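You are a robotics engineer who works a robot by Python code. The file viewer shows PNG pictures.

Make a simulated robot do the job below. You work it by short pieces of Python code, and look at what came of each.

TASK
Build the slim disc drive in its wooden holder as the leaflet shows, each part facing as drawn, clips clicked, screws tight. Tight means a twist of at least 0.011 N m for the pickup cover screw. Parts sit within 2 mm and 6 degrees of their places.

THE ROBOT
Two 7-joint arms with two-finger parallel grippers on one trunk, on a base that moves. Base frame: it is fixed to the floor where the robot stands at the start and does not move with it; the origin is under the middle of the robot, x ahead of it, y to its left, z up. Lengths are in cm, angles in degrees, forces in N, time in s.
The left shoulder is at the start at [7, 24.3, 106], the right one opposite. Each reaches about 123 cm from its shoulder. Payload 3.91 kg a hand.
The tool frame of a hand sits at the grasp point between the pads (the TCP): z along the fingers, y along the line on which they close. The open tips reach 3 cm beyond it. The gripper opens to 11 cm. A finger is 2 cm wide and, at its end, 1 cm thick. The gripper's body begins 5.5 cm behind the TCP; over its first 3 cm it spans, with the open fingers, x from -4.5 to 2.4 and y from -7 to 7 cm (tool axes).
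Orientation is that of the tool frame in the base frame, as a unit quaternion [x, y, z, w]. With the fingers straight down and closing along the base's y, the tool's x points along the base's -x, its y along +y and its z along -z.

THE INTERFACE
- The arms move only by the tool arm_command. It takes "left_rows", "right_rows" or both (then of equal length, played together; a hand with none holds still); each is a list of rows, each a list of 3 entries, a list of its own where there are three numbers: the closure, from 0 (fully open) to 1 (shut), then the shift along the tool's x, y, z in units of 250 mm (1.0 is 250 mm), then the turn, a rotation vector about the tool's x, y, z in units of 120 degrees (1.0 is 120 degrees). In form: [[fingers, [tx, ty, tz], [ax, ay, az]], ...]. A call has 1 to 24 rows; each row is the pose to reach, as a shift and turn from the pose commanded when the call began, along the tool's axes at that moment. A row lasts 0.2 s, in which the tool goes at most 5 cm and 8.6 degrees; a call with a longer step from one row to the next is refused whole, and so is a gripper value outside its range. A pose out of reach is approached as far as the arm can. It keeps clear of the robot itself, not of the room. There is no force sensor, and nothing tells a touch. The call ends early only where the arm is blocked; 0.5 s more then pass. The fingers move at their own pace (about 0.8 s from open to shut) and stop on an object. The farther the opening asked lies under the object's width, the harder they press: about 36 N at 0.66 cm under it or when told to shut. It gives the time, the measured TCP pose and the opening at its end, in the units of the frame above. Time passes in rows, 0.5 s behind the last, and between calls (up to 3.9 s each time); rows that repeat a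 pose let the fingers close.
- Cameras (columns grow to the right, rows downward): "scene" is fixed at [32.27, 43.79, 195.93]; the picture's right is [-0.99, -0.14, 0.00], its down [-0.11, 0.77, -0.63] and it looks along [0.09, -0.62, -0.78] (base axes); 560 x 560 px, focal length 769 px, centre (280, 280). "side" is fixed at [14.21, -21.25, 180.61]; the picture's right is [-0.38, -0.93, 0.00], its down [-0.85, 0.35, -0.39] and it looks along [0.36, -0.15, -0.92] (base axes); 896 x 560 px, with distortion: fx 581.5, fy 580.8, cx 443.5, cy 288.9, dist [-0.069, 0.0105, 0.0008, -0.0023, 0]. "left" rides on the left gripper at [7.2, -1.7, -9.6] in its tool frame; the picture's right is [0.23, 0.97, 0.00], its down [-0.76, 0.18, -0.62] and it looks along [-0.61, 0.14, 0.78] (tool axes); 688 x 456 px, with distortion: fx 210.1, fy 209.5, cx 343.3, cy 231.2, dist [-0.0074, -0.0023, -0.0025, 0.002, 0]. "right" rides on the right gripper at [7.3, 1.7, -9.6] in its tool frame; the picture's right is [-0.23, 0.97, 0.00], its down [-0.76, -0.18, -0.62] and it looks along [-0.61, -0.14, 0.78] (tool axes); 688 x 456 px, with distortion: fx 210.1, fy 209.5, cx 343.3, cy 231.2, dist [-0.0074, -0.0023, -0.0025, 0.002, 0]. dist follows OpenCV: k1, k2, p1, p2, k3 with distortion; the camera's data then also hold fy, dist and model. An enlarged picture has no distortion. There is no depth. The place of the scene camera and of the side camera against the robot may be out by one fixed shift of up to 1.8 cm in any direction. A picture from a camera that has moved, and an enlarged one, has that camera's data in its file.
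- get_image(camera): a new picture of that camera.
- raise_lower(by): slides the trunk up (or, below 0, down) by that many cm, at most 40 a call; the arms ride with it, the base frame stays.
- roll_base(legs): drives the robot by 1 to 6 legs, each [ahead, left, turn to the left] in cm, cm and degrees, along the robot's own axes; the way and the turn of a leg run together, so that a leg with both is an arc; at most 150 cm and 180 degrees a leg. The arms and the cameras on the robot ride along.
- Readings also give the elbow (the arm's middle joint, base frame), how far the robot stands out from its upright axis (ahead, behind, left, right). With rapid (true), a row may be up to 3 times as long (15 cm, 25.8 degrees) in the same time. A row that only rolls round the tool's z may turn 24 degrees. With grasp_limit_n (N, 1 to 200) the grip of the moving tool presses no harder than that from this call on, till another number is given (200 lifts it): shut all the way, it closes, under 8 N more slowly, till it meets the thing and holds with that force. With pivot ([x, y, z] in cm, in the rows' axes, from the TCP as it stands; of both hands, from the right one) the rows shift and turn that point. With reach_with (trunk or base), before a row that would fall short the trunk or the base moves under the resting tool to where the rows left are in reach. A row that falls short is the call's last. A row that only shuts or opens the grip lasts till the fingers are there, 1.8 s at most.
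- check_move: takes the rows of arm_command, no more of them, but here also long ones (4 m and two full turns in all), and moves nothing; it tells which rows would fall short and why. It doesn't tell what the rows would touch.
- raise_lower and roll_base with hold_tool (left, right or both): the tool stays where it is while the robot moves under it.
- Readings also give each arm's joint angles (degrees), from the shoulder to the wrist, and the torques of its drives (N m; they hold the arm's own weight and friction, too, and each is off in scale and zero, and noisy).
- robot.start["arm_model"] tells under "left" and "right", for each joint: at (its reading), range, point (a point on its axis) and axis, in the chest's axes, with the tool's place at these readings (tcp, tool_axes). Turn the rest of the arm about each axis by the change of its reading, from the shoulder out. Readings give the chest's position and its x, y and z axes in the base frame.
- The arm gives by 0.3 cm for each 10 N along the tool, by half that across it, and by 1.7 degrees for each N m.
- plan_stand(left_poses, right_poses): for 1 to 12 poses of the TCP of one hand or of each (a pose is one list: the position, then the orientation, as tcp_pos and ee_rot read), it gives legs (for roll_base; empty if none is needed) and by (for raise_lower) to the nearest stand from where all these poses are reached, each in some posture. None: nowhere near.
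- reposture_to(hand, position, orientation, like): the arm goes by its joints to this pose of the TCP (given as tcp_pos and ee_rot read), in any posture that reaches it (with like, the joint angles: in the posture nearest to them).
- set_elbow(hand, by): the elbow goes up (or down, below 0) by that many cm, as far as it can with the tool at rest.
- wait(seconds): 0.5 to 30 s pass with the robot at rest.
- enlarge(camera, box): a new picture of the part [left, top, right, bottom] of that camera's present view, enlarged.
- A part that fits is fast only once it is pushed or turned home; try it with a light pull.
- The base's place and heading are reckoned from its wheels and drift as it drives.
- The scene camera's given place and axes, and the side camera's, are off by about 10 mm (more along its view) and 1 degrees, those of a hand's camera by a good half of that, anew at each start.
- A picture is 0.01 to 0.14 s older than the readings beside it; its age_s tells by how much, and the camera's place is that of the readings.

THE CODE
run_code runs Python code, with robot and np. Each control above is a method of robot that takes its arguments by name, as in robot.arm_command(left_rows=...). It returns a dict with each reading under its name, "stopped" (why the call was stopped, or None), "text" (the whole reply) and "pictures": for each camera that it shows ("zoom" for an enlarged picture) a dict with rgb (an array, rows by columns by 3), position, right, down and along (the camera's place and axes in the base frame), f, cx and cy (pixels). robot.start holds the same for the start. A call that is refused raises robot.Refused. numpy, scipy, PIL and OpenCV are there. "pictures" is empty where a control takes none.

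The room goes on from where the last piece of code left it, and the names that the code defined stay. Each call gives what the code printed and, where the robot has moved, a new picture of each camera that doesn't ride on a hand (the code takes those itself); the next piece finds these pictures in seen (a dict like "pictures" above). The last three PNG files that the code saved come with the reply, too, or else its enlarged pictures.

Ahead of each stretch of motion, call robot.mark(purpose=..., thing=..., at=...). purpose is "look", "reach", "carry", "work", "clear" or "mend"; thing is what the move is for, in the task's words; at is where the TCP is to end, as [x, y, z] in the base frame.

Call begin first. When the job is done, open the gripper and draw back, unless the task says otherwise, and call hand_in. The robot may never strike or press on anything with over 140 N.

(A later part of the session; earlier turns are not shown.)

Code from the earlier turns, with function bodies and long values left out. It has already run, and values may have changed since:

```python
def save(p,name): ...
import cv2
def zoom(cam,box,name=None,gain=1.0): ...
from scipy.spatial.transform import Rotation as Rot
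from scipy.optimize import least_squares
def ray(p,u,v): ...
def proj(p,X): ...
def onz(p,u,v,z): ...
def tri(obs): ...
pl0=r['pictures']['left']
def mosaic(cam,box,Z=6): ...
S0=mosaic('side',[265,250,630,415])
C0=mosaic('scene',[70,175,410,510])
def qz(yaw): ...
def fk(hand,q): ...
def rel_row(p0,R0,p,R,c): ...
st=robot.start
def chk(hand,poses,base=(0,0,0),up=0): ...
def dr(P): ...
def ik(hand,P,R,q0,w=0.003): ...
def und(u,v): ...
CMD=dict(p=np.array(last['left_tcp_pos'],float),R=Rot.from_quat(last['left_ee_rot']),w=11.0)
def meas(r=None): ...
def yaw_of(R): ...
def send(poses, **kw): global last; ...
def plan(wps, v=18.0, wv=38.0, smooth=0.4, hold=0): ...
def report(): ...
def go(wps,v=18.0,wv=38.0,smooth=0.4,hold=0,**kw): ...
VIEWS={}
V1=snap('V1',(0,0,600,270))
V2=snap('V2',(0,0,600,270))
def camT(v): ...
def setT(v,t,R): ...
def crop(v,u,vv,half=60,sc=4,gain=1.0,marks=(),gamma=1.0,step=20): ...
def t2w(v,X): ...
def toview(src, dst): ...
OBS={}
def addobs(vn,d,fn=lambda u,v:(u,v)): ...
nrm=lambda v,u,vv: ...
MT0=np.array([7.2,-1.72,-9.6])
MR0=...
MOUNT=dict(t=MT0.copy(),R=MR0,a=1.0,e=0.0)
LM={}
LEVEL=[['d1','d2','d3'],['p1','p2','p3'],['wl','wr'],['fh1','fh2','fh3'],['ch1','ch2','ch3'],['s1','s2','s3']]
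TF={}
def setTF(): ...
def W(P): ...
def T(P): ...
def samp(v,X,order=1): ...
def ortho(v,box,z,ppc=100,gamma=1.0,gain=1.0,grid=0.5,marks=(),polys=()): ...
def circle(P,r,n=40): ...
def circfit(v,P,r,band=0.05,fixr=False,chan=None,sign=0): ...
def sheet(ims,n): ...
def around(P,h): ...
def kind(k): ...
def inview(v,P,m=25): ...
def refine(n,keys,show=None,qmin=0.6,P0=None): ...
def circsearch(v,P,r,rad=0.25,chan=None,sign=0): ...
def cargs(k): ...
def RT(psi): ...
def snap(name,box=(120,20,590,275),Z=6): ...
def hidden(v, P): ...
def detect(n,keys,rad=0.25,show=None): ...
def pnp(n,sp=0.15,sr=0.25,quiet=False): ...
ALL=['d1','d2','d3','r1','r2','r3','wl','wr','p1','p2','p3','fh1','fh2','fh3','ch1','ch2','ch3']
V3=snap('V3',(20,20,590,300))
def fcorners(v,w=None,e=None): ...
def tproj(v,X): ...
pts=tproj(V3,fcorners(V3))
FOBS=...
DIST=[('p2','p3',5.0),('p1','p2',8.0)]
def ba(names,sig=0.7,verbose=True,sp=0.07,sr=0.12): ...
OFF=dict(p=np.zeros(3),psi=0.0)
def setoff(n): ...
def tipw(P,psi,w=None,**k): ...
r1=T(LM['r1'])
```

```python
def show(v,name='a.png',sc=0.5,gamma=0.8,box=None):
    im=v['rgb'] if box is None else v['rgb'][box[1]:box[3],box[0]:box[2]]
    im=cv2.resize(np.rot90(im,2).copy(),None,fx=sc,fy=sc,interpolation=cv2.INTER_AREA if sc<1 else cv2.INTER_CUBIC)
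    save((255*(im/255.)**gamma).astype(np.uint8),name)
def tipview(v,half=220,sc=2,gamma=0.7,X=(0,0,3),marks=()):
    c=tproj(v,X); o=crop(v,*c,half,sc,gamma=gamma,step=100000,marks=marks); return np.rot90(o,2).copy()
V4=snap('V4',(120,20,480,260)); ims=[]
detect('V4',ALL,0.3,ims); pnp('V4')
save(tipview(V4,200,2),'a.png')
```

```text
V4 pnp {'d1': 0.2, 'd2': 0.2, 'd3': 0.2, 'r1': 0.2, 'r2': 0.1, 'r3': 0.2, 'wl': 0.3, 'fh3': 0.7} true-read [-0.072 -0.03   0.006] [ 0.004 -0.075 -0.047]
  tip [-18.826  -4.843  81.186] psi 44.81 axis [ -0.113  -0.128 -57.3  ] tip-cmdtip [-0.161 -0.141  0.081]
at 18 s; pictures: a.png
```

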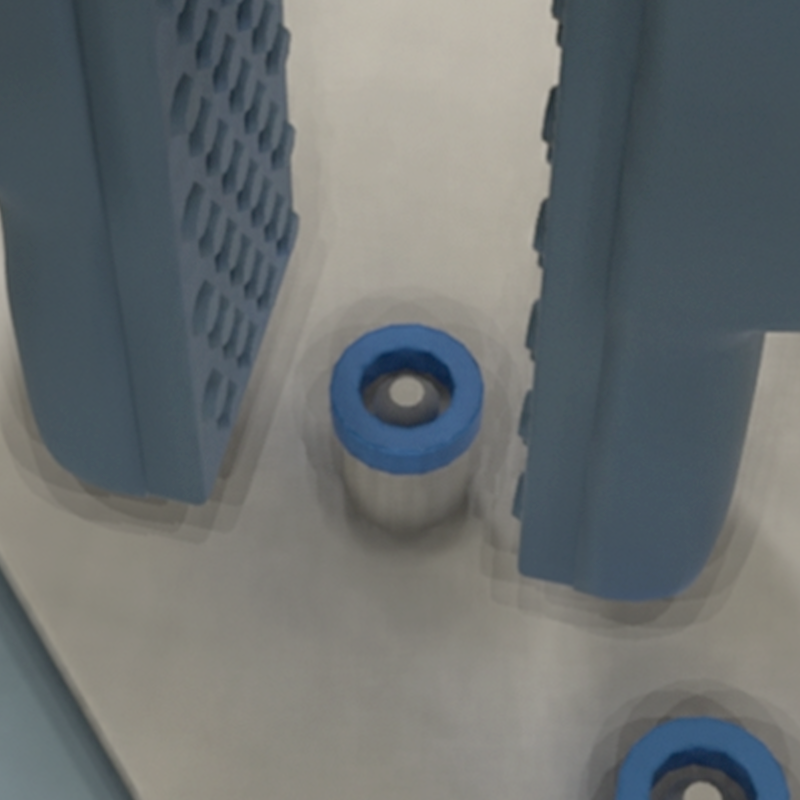

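```python
setoff('V4')
def grip(force,w=0.0,pre=None):
    rows=[]
    if pre is not None: rows+=[(pre['p'],pre['R'],CMD['w'])]*2
    p,R=(pre['p'],pre['R']) if pre is not None else (CMD['p'],CMD['R'])
    rows+=[(p,R,w)]
    send(rows,grasp_limit_n=force); report()
grip(10,pre=tipw([r1[0],r1[1],81.10],45))
V5=snap('V5',(120,20,480,260)); detect('V5',ALL,0.3); pnp('V5')
save(tipview(V5,200,2),'a.png')
```

```text
t 18.9 tcp [ 47.38 -13.02  84.15] yaw 20.15 w 0.82 | meas-cmd [-0.007  0.069  0.131] rot [0.206 0.153 0.098] | elbow [63.55, 34.73, 104.19] q [67.4, 36.0, -91.4, 130.9, -113.6, 90.8, -46.6] tq [45.54, 1.31, 22.84, 13.01, -0.39, 0.31, -0.42]
V5 pnp {'d1': 22.9, 'd2': 0.5, 'd3': 0.4, 'r1': 7.5, 'r2': 0.6, 'r3': 0.2, 'wl': 0.3, 'fh2': 0.5, 'fh3': 0.7} true-read [-0.117 -0.013 -0.142] [ 0.151 -0.13  -0.124]
  tip [-18.827  -4.717  81.008] psi 45.30 axis [  0.009  -0.075 -57.3  ] tip-cmdtip [-0.176 -0.053 -0.011]
at 19 s; pictures: scene, side, a.png
```

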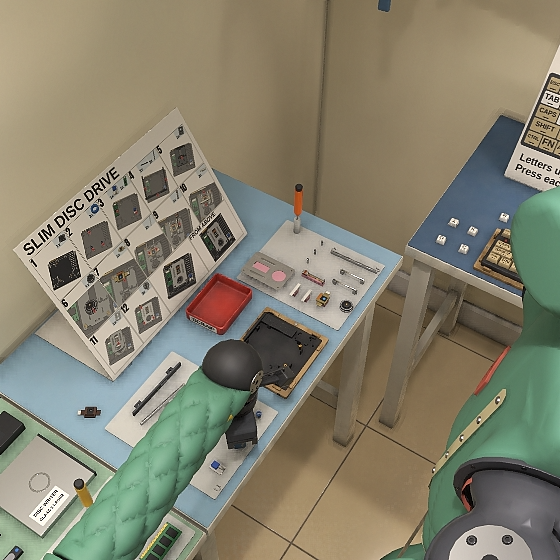

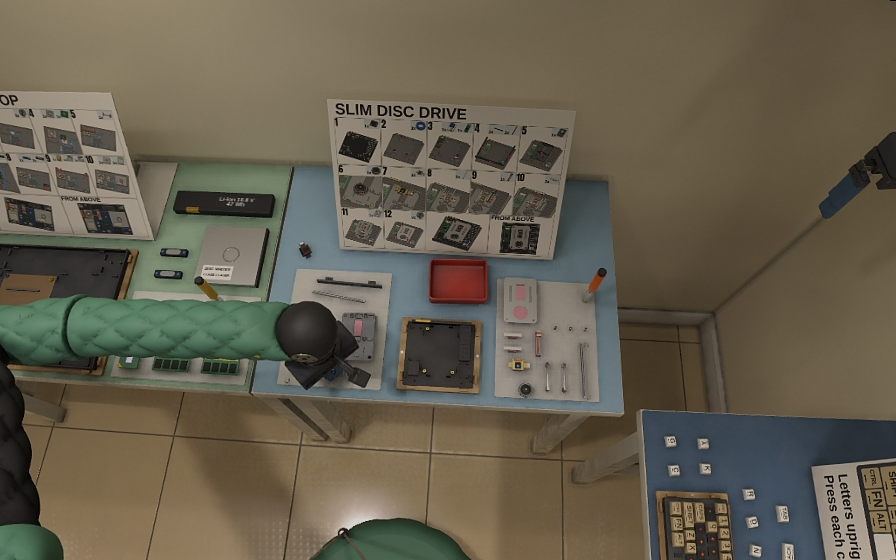

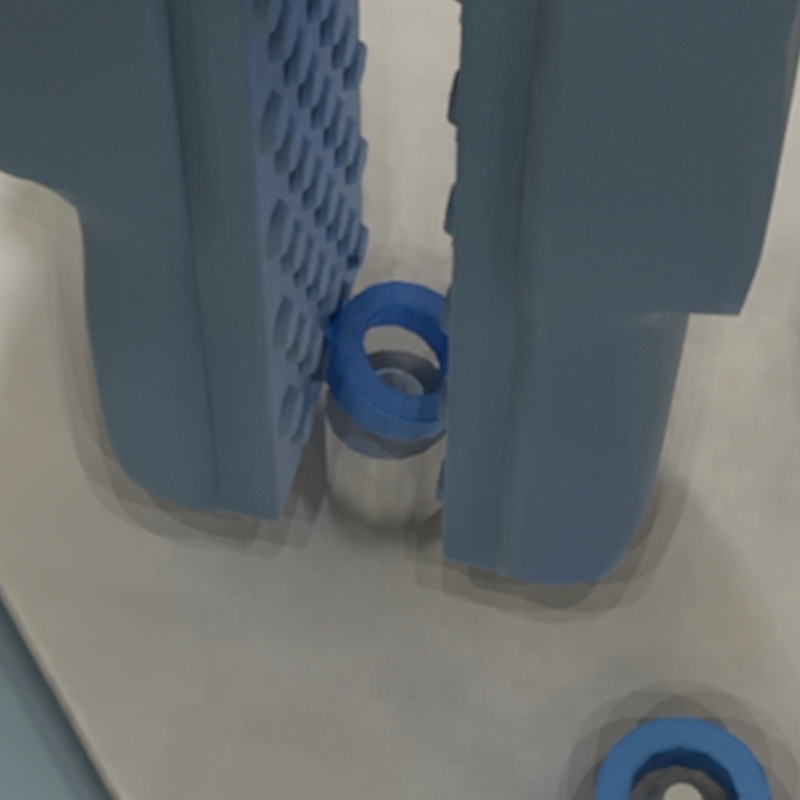

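```python
def hz(X=(0,0,3),name=None):
    # one sharp tile of the hand camera round a tool point
    Y=MOUNT['R'].inv().apply(np.array(X,float)-MOUNT['t']); u,v=Y[:2]/Y[2]*210+[343.3,231.2]
    z=robot.enlarge(camera='left',box=[int(u-57),int(v-38),int(u-57)+114,int(v-38)+76])['pictures']['zoom']
    return z
z=hz(); c=tproj(z,(0,0,2.7))
save(crop(z,*c,80,7,gamma=.6),'a.png'); print(c)
s=zoom('side',[305,350,365,390],'b.png',1.6)
s=zoom('scene',[215,415,260,460],'c.png',1.3)
```

```text
[347.097 241.463]
at 19 s; pictures: a.png, b.png, c.png
```

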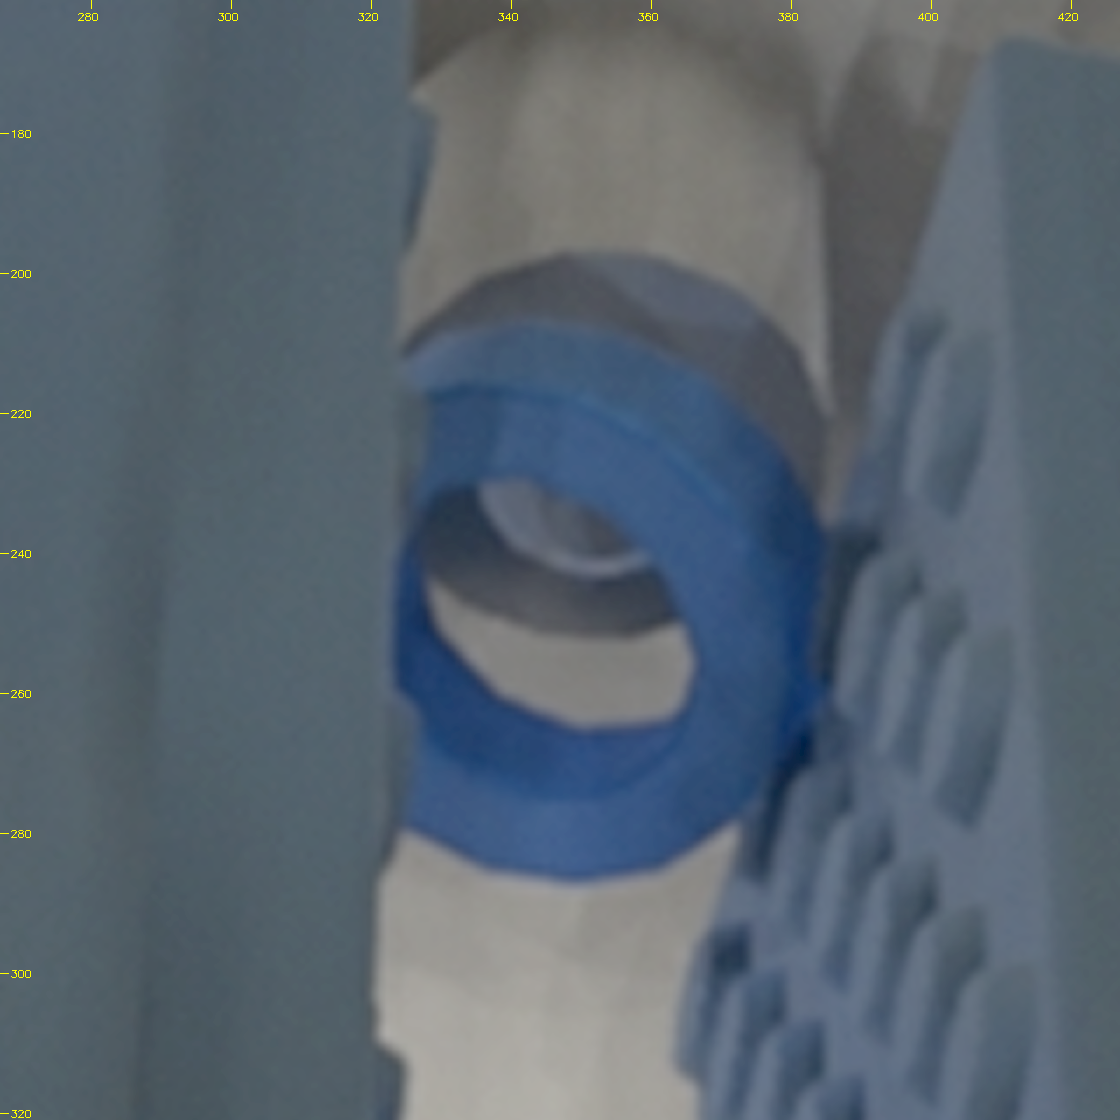

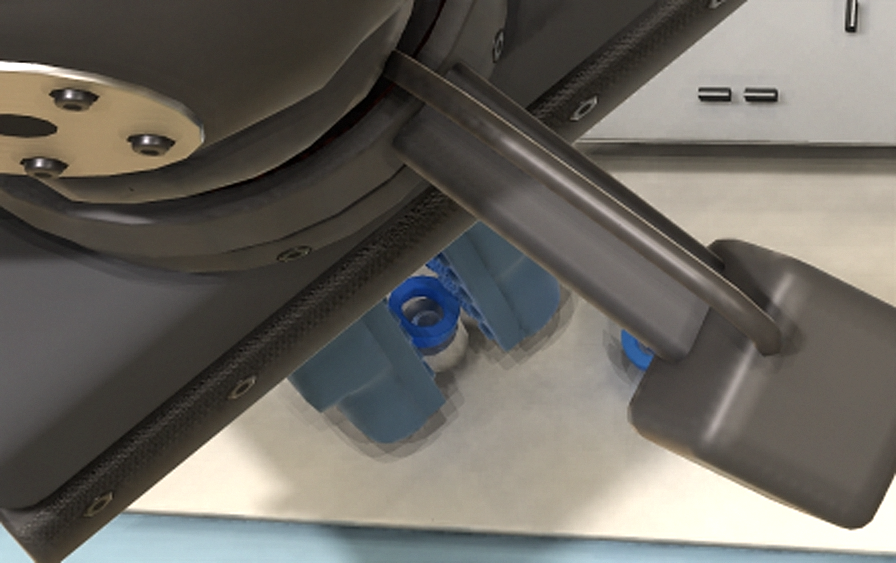

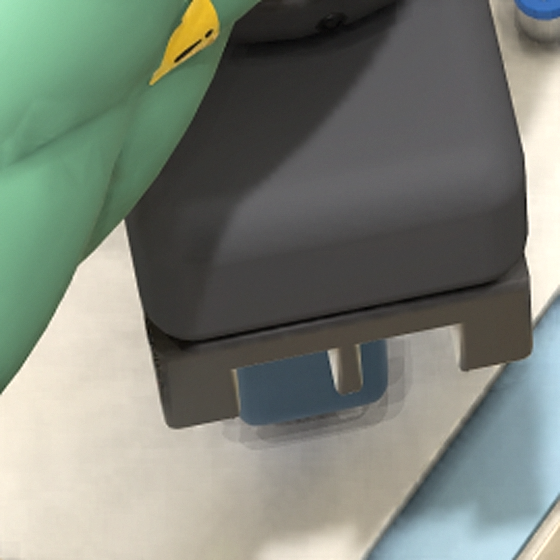

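```python
def fixed(cam,box,name=None,gain=1.0):
    z=zoom(cam,box,name,gain); ref=S0 if cam=='side' else C0
    for k in('position','right','down','along'): z[k]=ref[k]
    z['name']=cam; return z
def like(z,v):
    for k in('position','right','down','along','tp','tR','w'): z[k]=v[k]
    z['name']=v['name']; return z
OBS.pop(('V5','d1'),None);OBS.pop(('V5','r1'),None); pnp('V5')
s=fixed('side',[305,350,365,390]); like(z,V5)
X,res=tri([(s,421,307),(z,345,252)]); print(T(X),res,V5['tR'].inv().apply(X-V5['tp']),'peg in tool',V5['tR'].inv().apply(LM['d1']-V5['tp']))
print('V4 peg in tool',V4['tR'].inv().apply(LM['d1']-V4['tp']))
pts=tproj(z,fcorners(V5)); print(pts)
save(np.hstack([crop(z,*pts[0],60,6,gamma=.6,marks=pts),crop(z,*pts[2],60,6,gamma=.6,marks=pts)]),'a.png')
save(sheet([ortho(VIEWS[n],around(T(LM['r2']),1.0),zz,300,gamma=.7,grid=.25) for n,zz in(('V4',81.31),('V4',81.09),('V2',81.09))],3),'b.png')
```

```text
V5 pnp {'d2': 0.2, 'd3': 0.2, 'r2': 0.1, 'r3': 0.1, 'wl': 0.3, 'fh2': 0.4, 'fh3': 0.8} true-read [-0.112 -0.018 -0.117] [ 0.02  -0.079 -0.076]
  tip [-18.824  -4.729  81.033] psi 45.35 axis [ -0.042  -0.206 -57.3  ] tip-cmdtip [-0.174 -0.065  0.014]
[-18.818  -4.687  81.54 ] [0.015 0.015] [-0.024 -0.032  2.493] peg in tool [0.066 0.044 2.766]
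V4 peg in tool [-0.013 -0.039  2.919]
[[322.573 146.915]
 [286.443 284.454]
 [412.396 166.374]
 [369.667 301.18 ]]
at 19 s; pictures: a.png, b.png
```

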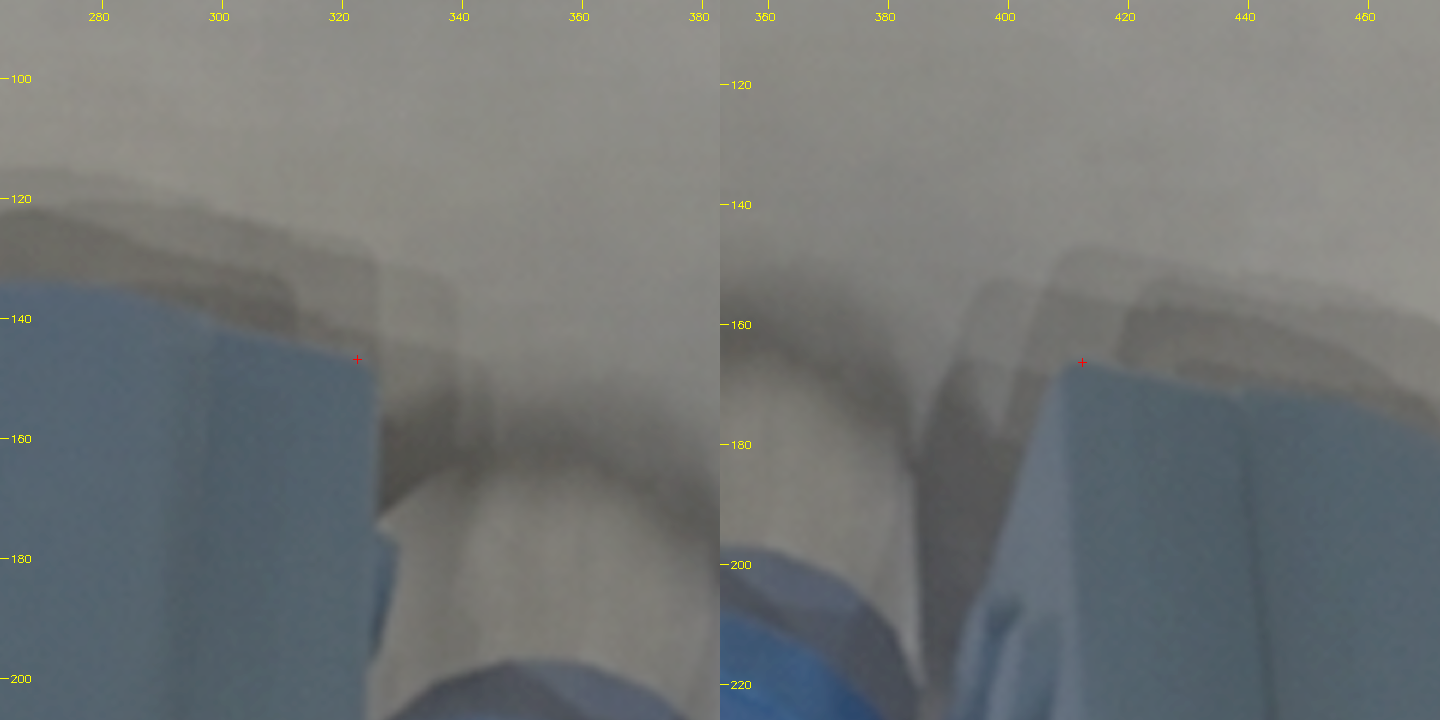

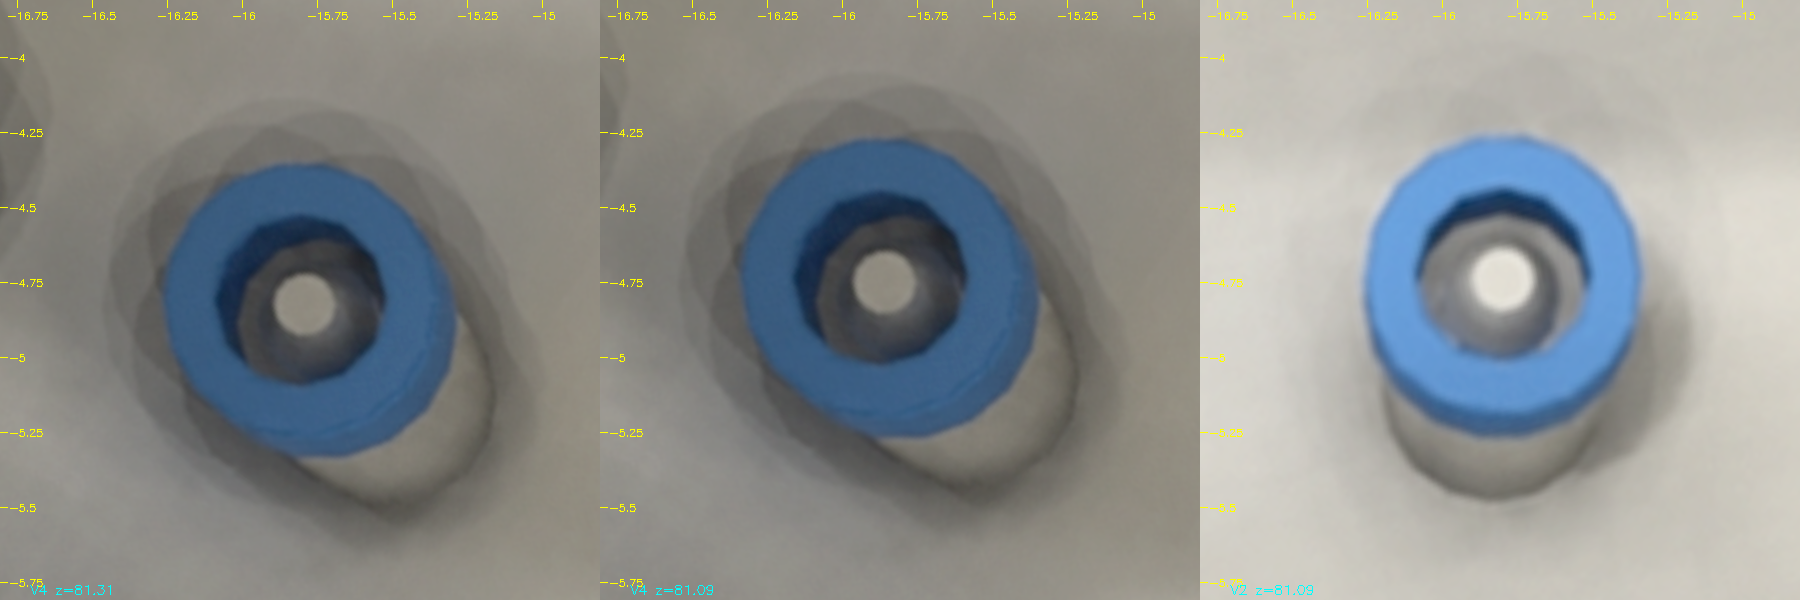

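```python
setoff('V5')
robot.mark(purpose='mend',thing='first rubber damper, tilted in the grip',at=list(W([r1[0],r1[1],84.1])))
t_=tipw([r1[0],r1[1],81.10],45.3)
send([(t_['p'],t_['R'],0.0)]*2+[(t_['p'],t_['R'],1.4)]*2); report()
```

```text
t 20.0 tcp [ 47.24 -12.9   84.13] yaw 20.15 w 1.41 | meas-cmd [-0.072  0.169  0.044] rot [0.319 0.172 0.143] | elbow [63.69, 34.73, 104.4] q [67.4, 36.0, -91.4, 131.1, -113.6, 90.9, -46.4] tq [45.38, 1.42, 23.63, 12.74, -0.22, 0.12, -0.44]
at 20 s; pictures: scene, side
```

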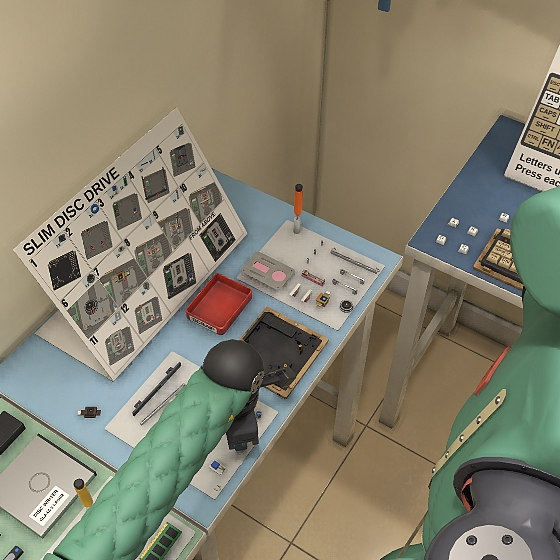

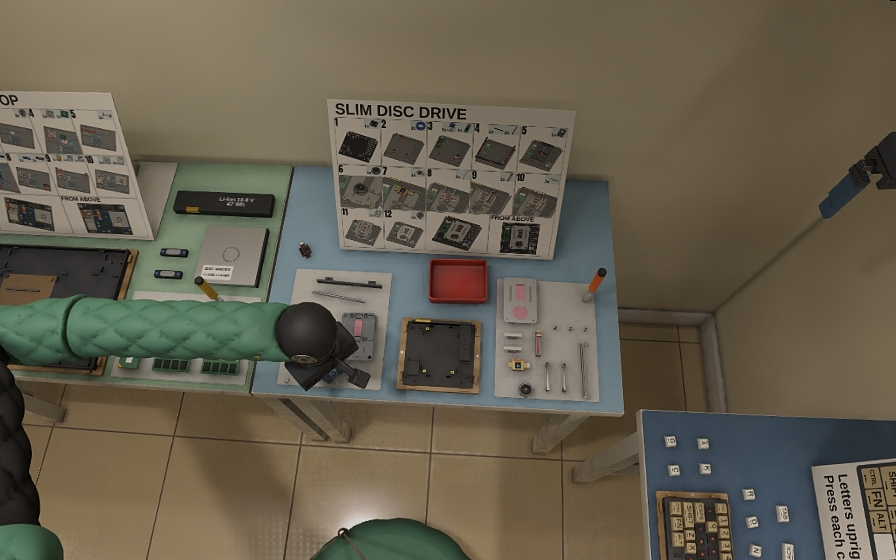

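```python
V6=snap('V6',(120,20,480,260)); detect('V6',ALL,0.3); pnp('V6')
save(tipview(V6,200,2),'a.png'); print(V6['tR'].inv().apply(LM['d1']-V6['tp']))
```

```text
V6 pnp {'d1': 0.3, 'd2': 0.1, 'd3': 0.2, 'r1': 4.2, 'r2': 0.2, 'r3': 0.2, 'wl': 0.5, 'fh2': 0.3, 'fh3': 0.8} true-read [-0.067 -0.033 -0.018] [ 0.068 -0.095 -0.097]
  tip [-18.833  -4.922  81.112] psi 45.33 axis [ -0.12   -0.224 -57.299] tip-cmdtip [-0.196 -0.182  0.027]
[-0.064 -0.099  2.845]
at 20 s; pictures: a.png
```

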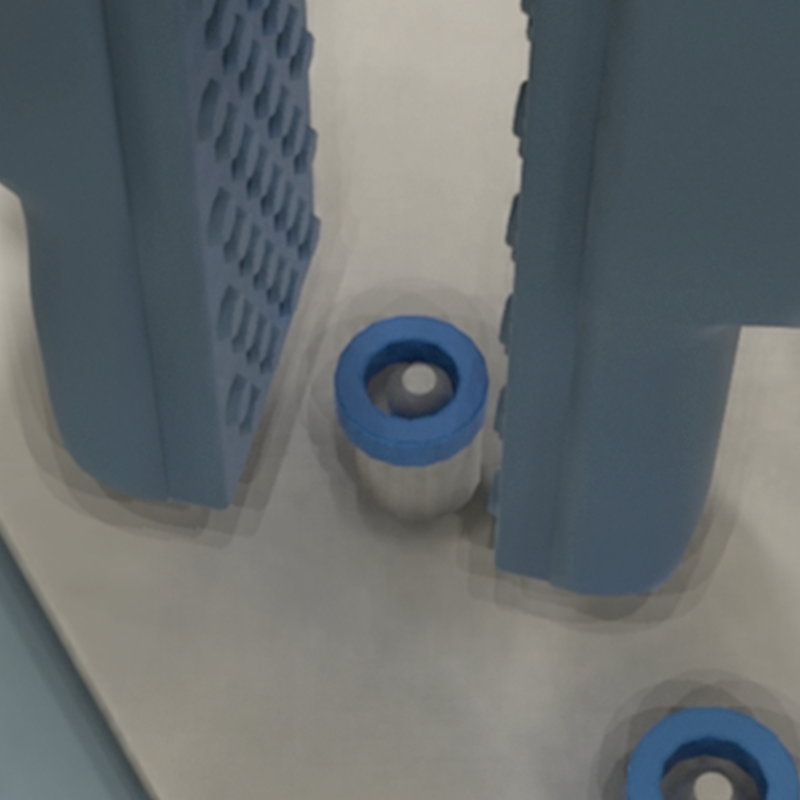

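```python
def nudge(d,n=2,w=None,**kw):
    p=CMD['p']+TF['R'].apply(np.array(d,float)); p0=CMD['p'].copy()
    send([(p0+(p-p0)*min(1,(i+1)/max(1,n-1)),CMD['R'],CMD['w'] if w is None else w) for i in range(n)],**kw); report()
def tipnow(v): return T(v['tp']+v['tR'].apply([0,0,3]))
print(np.array([r1[0],r1[1],81.12])-tipnow(V6))
nudge([0.015,0.085,0.0])
V7=snap('V7',(120,20,480,260)); detect('V7',ALL,0.3); OBS.pop(('V7','r1'),None); pnp('V7'); print(V7['tR'].inv().apply(LM['d1']-V7['tp']))
```

```text
[0.022 0.117 0.008]
t 20.7 tcp [ 47.3  -12.93  84.22] yaw 20.15 w 1.41 | meas-cmd [-0.082  0.189  0.134] rot [0.319 0.172 0.143] | elbow [63.6, 34.71, 104.44] q [67.5, 36.0, -91.4, 131.0, -113.5, 90.9, -46.5] tq [44.47, 1.56, 23.41, 12.68, -0.42, 0.18, -0.57]
V7 pnp {'d1': 0.1, 'd2': 0.2, 'd3': 0.2, 'r2': 0.1, 'r3': 0.1, 'wl': 0.4, 'fh2': 0.4, 'fh3': 0.8} true-read [-0.053  0.023 -0.043] [ 0.046 -0.115 -0.083]
  tip [-18.816  -4.8    81.177] psi 45.34 axis [ -0.1    -0.246 -57.299] tip-cmdtip [-0.193 -0.145  0.091]
[ 0.009 -0.001  2.91 ]
at 21 s; pictures: scene, side, 300_zoom.png, 301_zoom.png, 302_zoom.png
```

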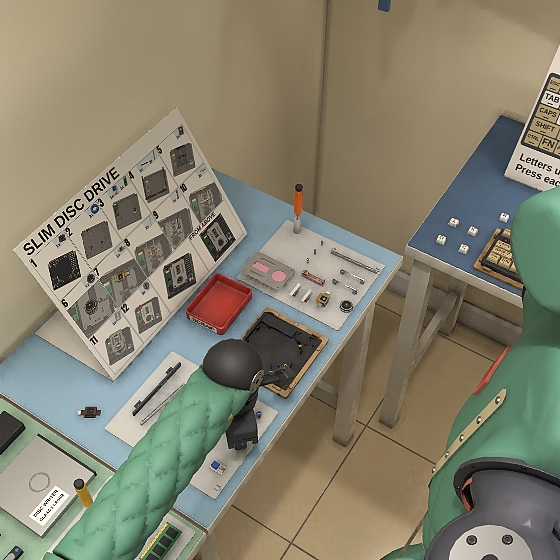

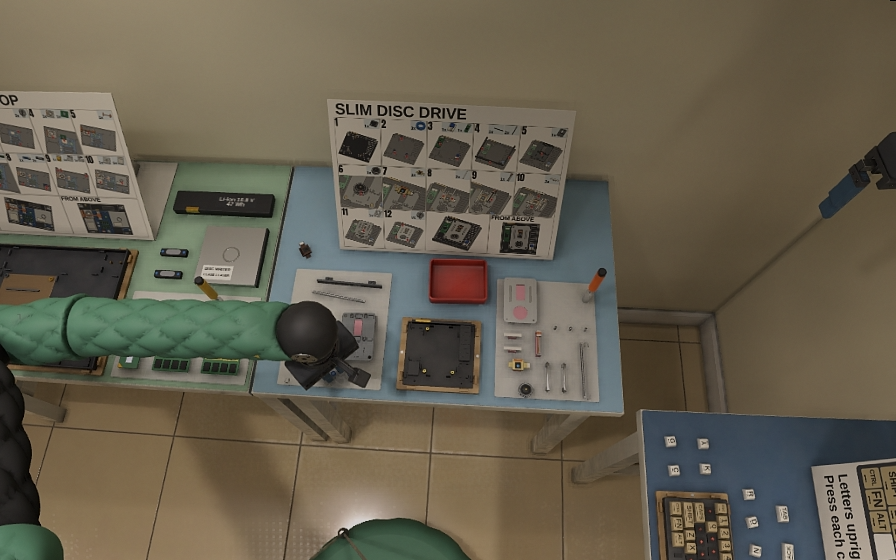

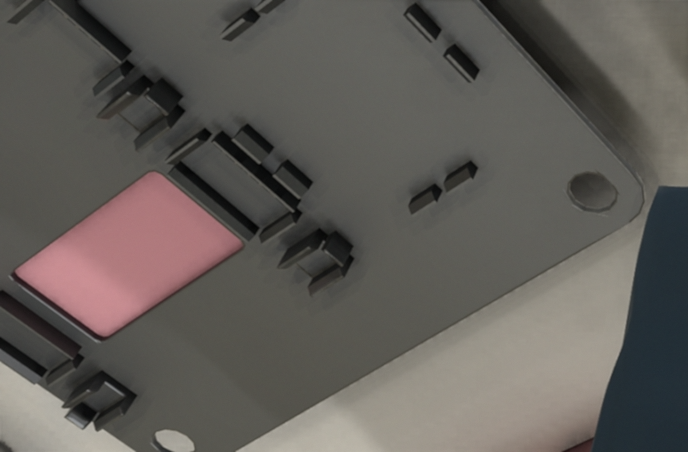

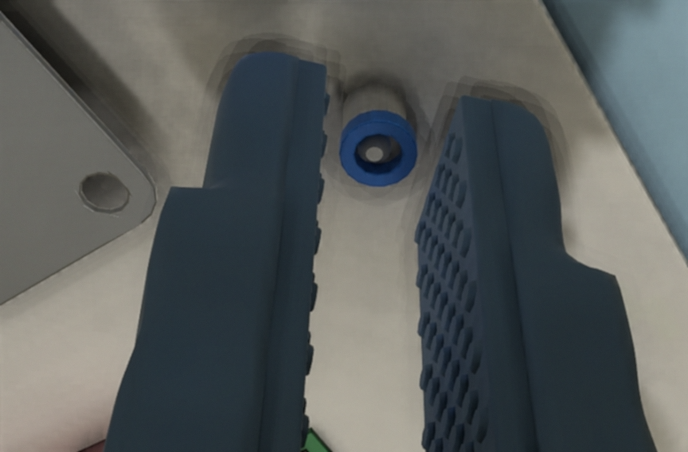

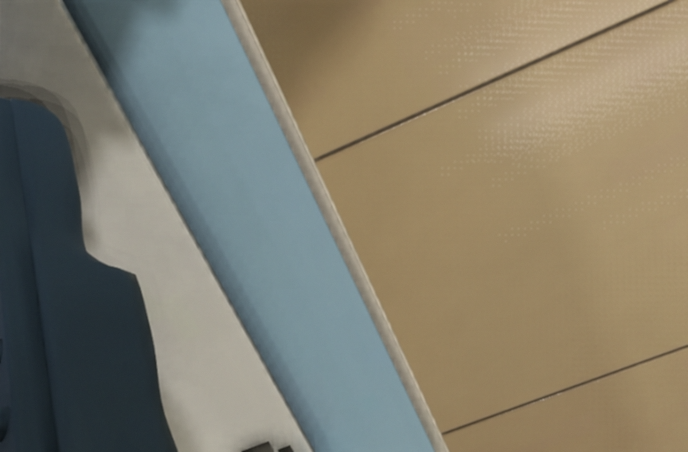

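```python
robot.mark(purpose='reach',thing='first rubber damper',at=list(W([r1[0],r1[1],84.1])))
p=CMD['p']+[0,0,-0.04]
send([(p,CMD['R'],1.4)]*3+[(p,CMD['R'],0.0)],grasp_limit_n=5); report()
V8=snap('V8',(120,20,480,260)); detect('V8',[k for k in ALL if k not in('r1','d1')],0.3); pnp('V8'); print(V8['tR'].inv().apply(LM['d1']-V8['tp']))
save(tipview(V8,130,3),'a.png')
```

```text
t 22.7 tcp [ 47.29 -12.92  84.18] yaw 20.15 w 0.84 | meas-cmd [-0.092  0.199  0.134] rot [ 0.133 -0.093  0.143] | elbow [63.4, 34.7, 104.25] q [67.4, 36.0, -91.5, 131.1, -113.9, 90.9, -46.3] tq [45.34, 1.18, 23.44, 11.76, -0.33, 0.09, -0.29]
V8 pnp {'d2': 0.3, 'd3': 0.2, 'r2': 0.0, 'r3': 0.2, 'wl': 0.3, 'fh2': 0.4, 'fh3': 0.7} true-read [-0.063  0.031 -0.046] [ 0.084 -0.035 -0.058]
  tip [-18.832  -4.787  81.134] psi 45.36 axis [ -0.124   0.111 -57.3  ] tip-cmdtip [-0.209 -0.132  0.088]
[ 0.029 -0.003  2.867]
at 23 s; pictures: scene, side, a.png
```

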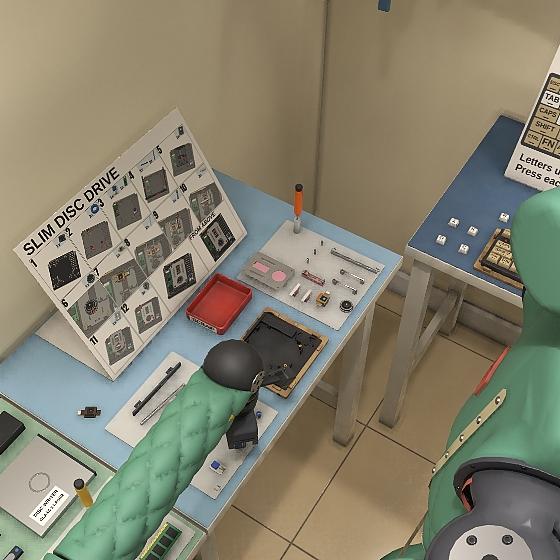

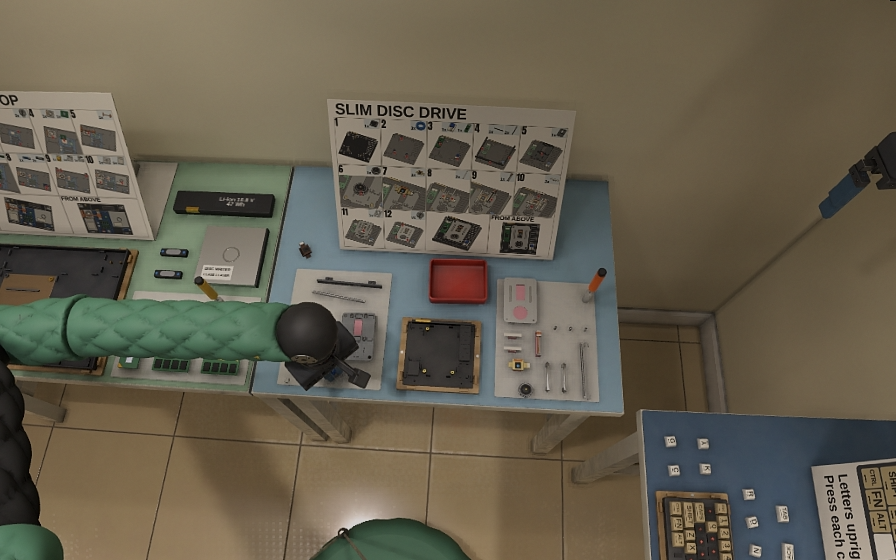

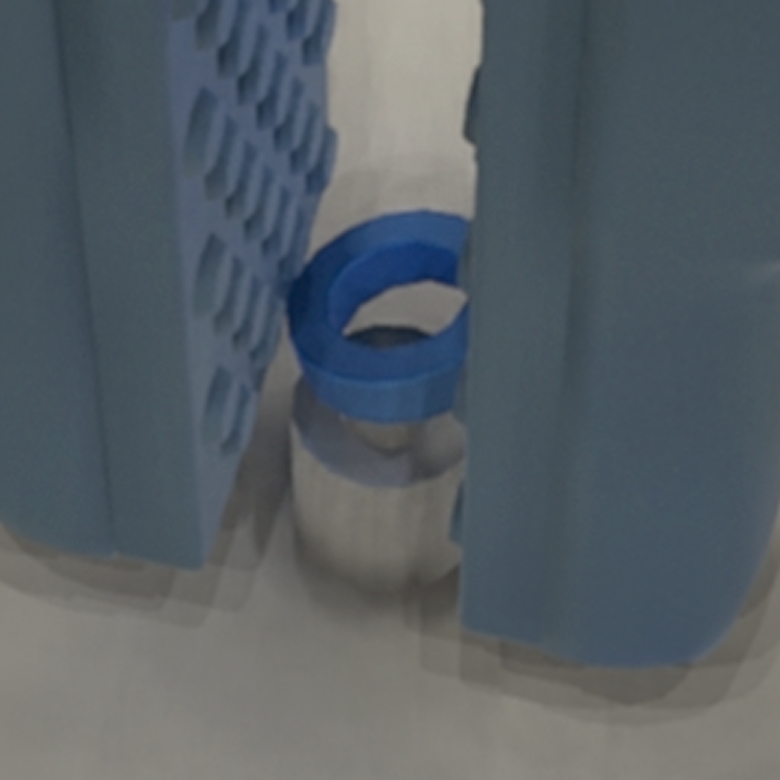

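```python
z=like(hz(),V8); s=fixed('side',[305,350,365,390])
c=tproj(z,(0,0,2.5)); cs=proj(s,LM['r1']+[0,0,0.3])
save(np.hstack([crop(z,*c,70,6,gamma=.6),crop(s,*cs,70,6,gamma=.6)]),'a.png')
```

```text
at 23 s; pictures: a.png
```

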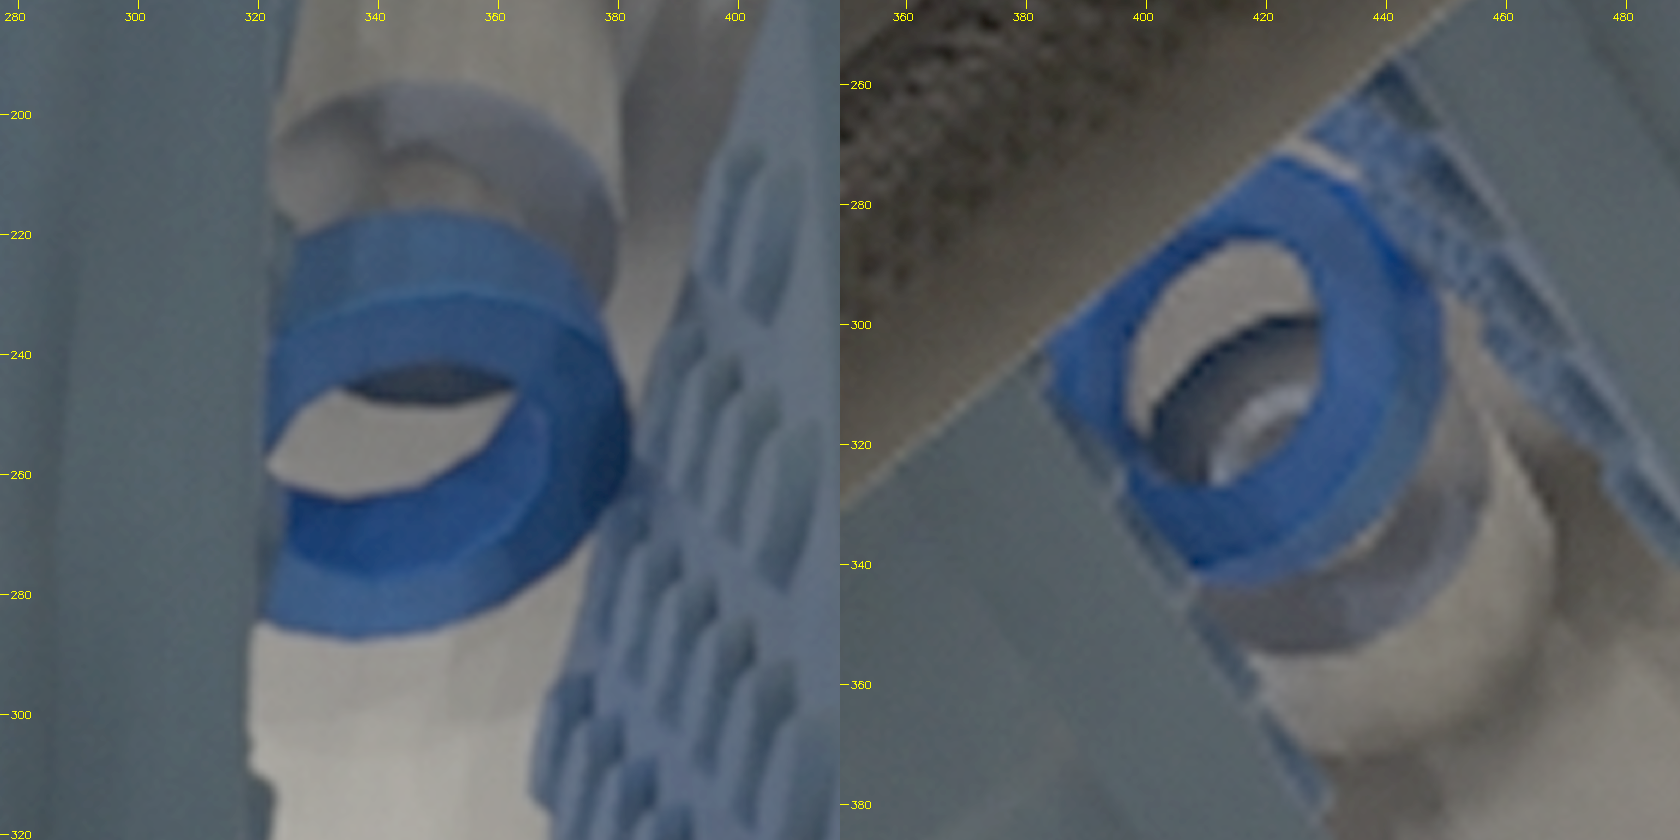

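```python
def ringpts(x,r,dz,v,n=180):
    R=Rot.from_rotvec([x[3],x[4],0]); a=np.linspace(0,2*np.pi,n)
    return v['tp']+v['tR'].apply(x[:3]+R.apply(np.c_[r*np.cos(a),r*np.sin(a),0*a+dz]))
def fitring(v,data,x0):
    def f(x):
        out=[]
        for cam,r,dz,pts in data:
            U=proj(cam,ringpts(x,r,dz,v,720))
            out+=[np.linalg.norm(U-np.array(p),axis=1).min() for p in pts]
        return np.array(out)
    s=least_squares(f,x0,diff_step=None,x_scale=0.1); print('ring',s.x[:3],'tilt',np.degrees(s.x[3:]),'rms',np.sqrt((s.fun**2).mean())); return s.x
data=[(z,0.45,0,[(330,234),(352,230),(370,234),(382,254),(375,271),(360,282),(336,287.5),(322,285)]),
      (z,0.283,0,[(334,245),(348,241.5),(362,245),(368.5,255),(360,271),(337,277),(326,272)]),
      (z,0.45,0.2,[(328,220),(347,216),(365,221)]),
      (s,0.45,0,[(423,272),(436,281),(443,302),(436,322),(422,336),(408,341)]),
      (s,0.283,0,[(429,298),(429,310),(422,321),(410,327.5),(400,323)])]
x=fitring(V8,data,[0,0,2.5,0.3,0.2])
print(T(V8['tp']+V8['tR'].apply(x[:3])))
def draw(o,U,c,half,sc,col=(0,255,0)):
    u0=int(round(c[0]-half)); v0=int(round(c[1]-half))
    cv2.polylines(o,[np.round((np.array(U)-[u0,v0])*sc).astype(np.int32)],True,col,1,cv2.LINE_AA)
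ims=[]
for cam,c_ in((z,c),(s,cs)):
    o=crop(cam,*c_,70,6,gamma=.6)
    for r_,dz in((.45,0),(.283,0),(.45,.2),(.283,.2)): draw(o,proj(cam,ringpts(x,r_,dz,V8)),c_,70,6)
    for r_,zz in((.375,81.11),(.1,81.27),(.2,81.11)): draw(o,proj(cam,W(circle([r1[0],r1[1],zz],r_))),c_,70,6,(255,0,0))
    ims.append(o)
save(np.hstack(ims),'a.png')
```

```text
ring [-0.184  0.005  2.603] tilt [12.268  5.776] rms 0.9407586901242131
[-18.966  -4.662  81.532]
at 23 s; pictures: a.png
```

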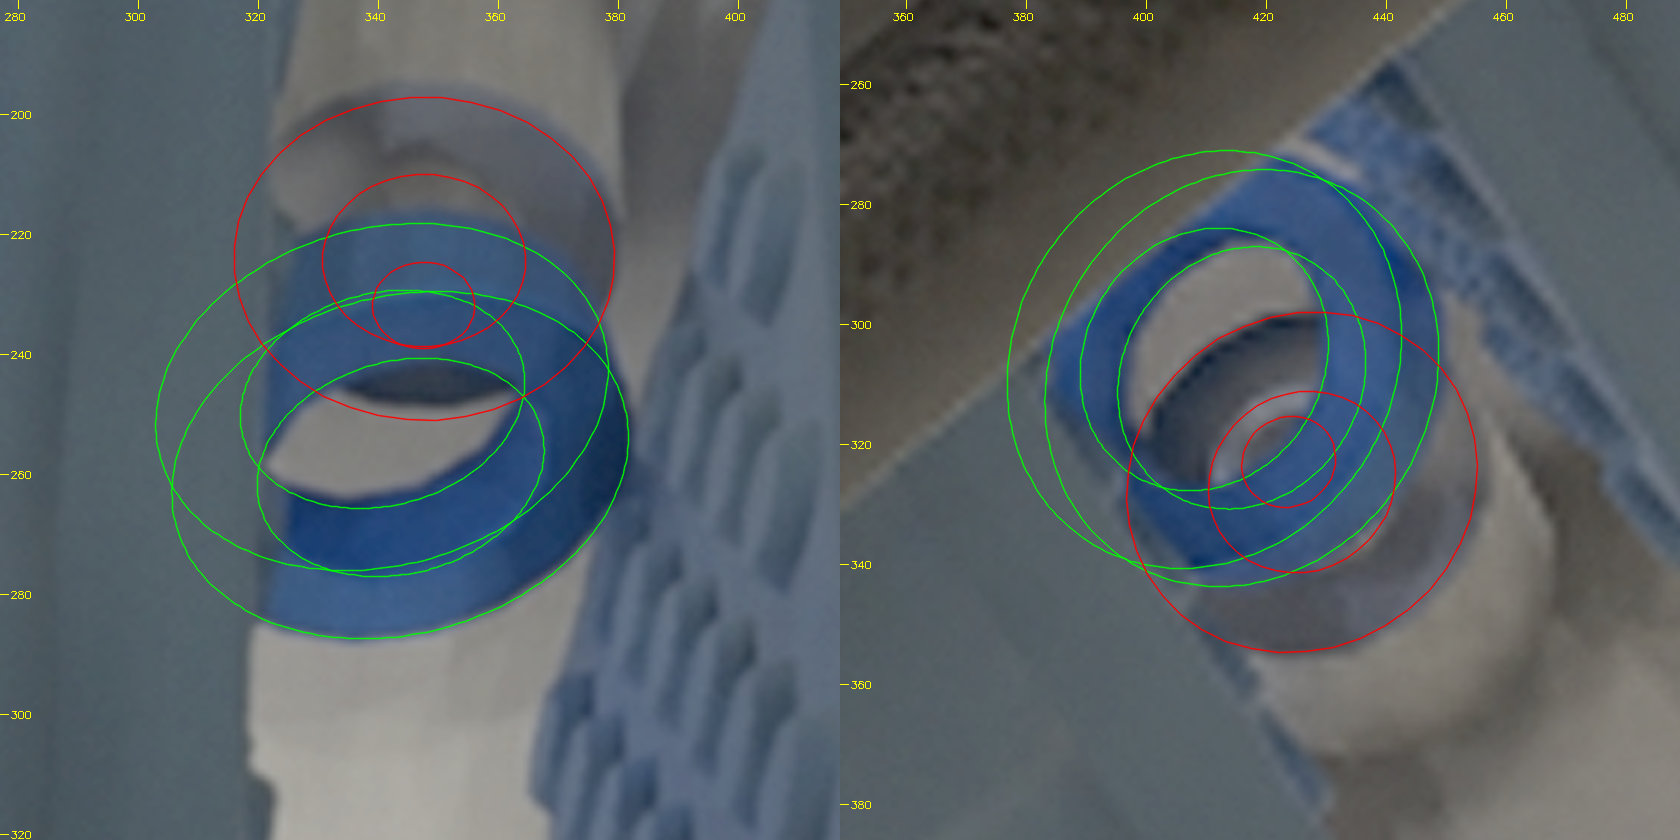

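```python
setoff('V8')
def partw(P,psi,Xt,Rp=None,w=None,**k):
    # pose that puts the tool point Xt at bench point P; Rp: part's axes in the tool
    R=RT(psi-OFF['psi'])*(Rp.inv() if Rp is not None else Rot.identity())
    d=dict(p=W(np.array(P,float)-OFF['p'])-R.apply(Xt),R=R,**k)
    if w is not None: d['w']=w
    return d
Rr=Rot.from_rotvec([x[3],x[4],0]); Xb=x[:3]+Rr.apply([0,0,0.24])
p2=T(LM['p2'])
robot.mark(purpose='carry',thing='first rubber damper onto the front left post',at=list(W([p2[0],p2[1],84.6])))
go([dict(p=CMD['p']+[0,0,1.2],v=4),partw([-15,-4.5,84.3],45,Xb,None,v=14),partw([p2[0]-0.5,p2[1],84.0],45,Xb,Rr,v=14),partw([p2[0],p2[1],82.75],45,Xb,Rr,v=5)],hold=1)
```

```text
t 25.5 tcp [ 41.24 -28.91  85.61] yaw 20.24 w 0.84 | meas-cmd [-0.007  0.158  0.197] rot [ 0.133  0.064 -0.024] | elbow [66.21, 10.17, 109.3] q [76.6, 10.5, -98.6, 115.4, -100.4, 97.5, -35.1] tq [52.53, -2.91, 27.53, 9.89, -0.39, 0.54, -0.33]
at 26 s; pictures: scene, side
```

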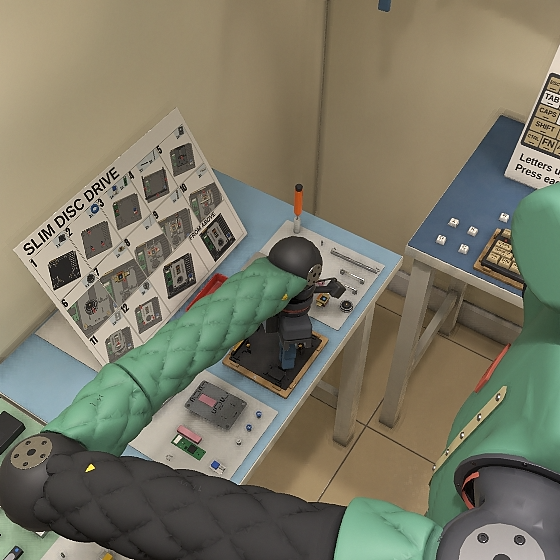

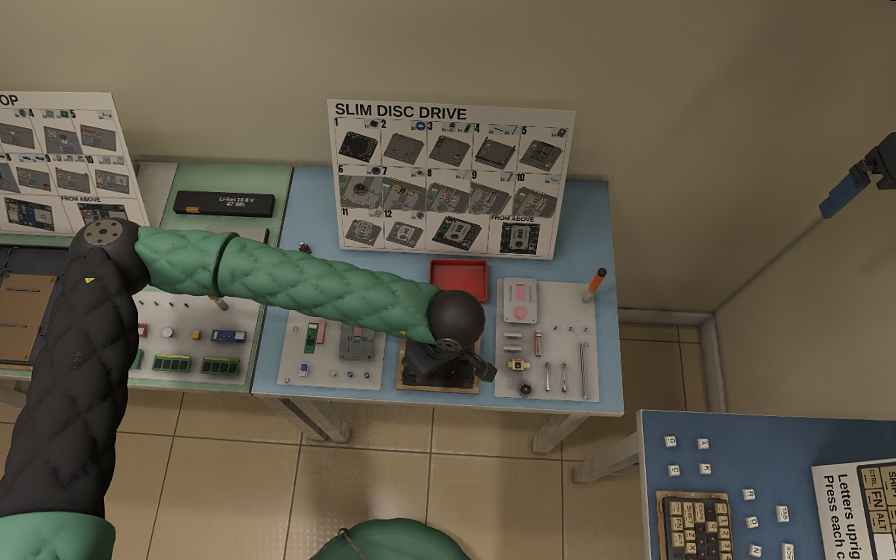

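```python
V9=snap('V9',(60,20,620,300)); ims=[]
detect('V9',[k for k in ALL if k not in('r1',)],0.3,ims); pnp('V9')
save(sheet(ims,8),'b.png'); show(V9)
save(tipview(V9,130,3),'c.png')
```

```text
V9 pnp {'d1': 17.0, 'd2': 0.1, 'd3': 0.1, 'r2': 0.2, 'r3': 0.3, 'wr': 0.1, 'p1': 0.2, 'p3': 0.1} true-read [-0.057 -0.028 -0.169] [ 0.133 -0.113  0.092]
  tip [-2.438 -3.732 82.524] psi 45.61 axis [-12.623  -4.526 -55.709] tip-cmdtip [-0.196 -0.102  0.027]
at 26 s; pictures: b.png, a.png, c.png
```

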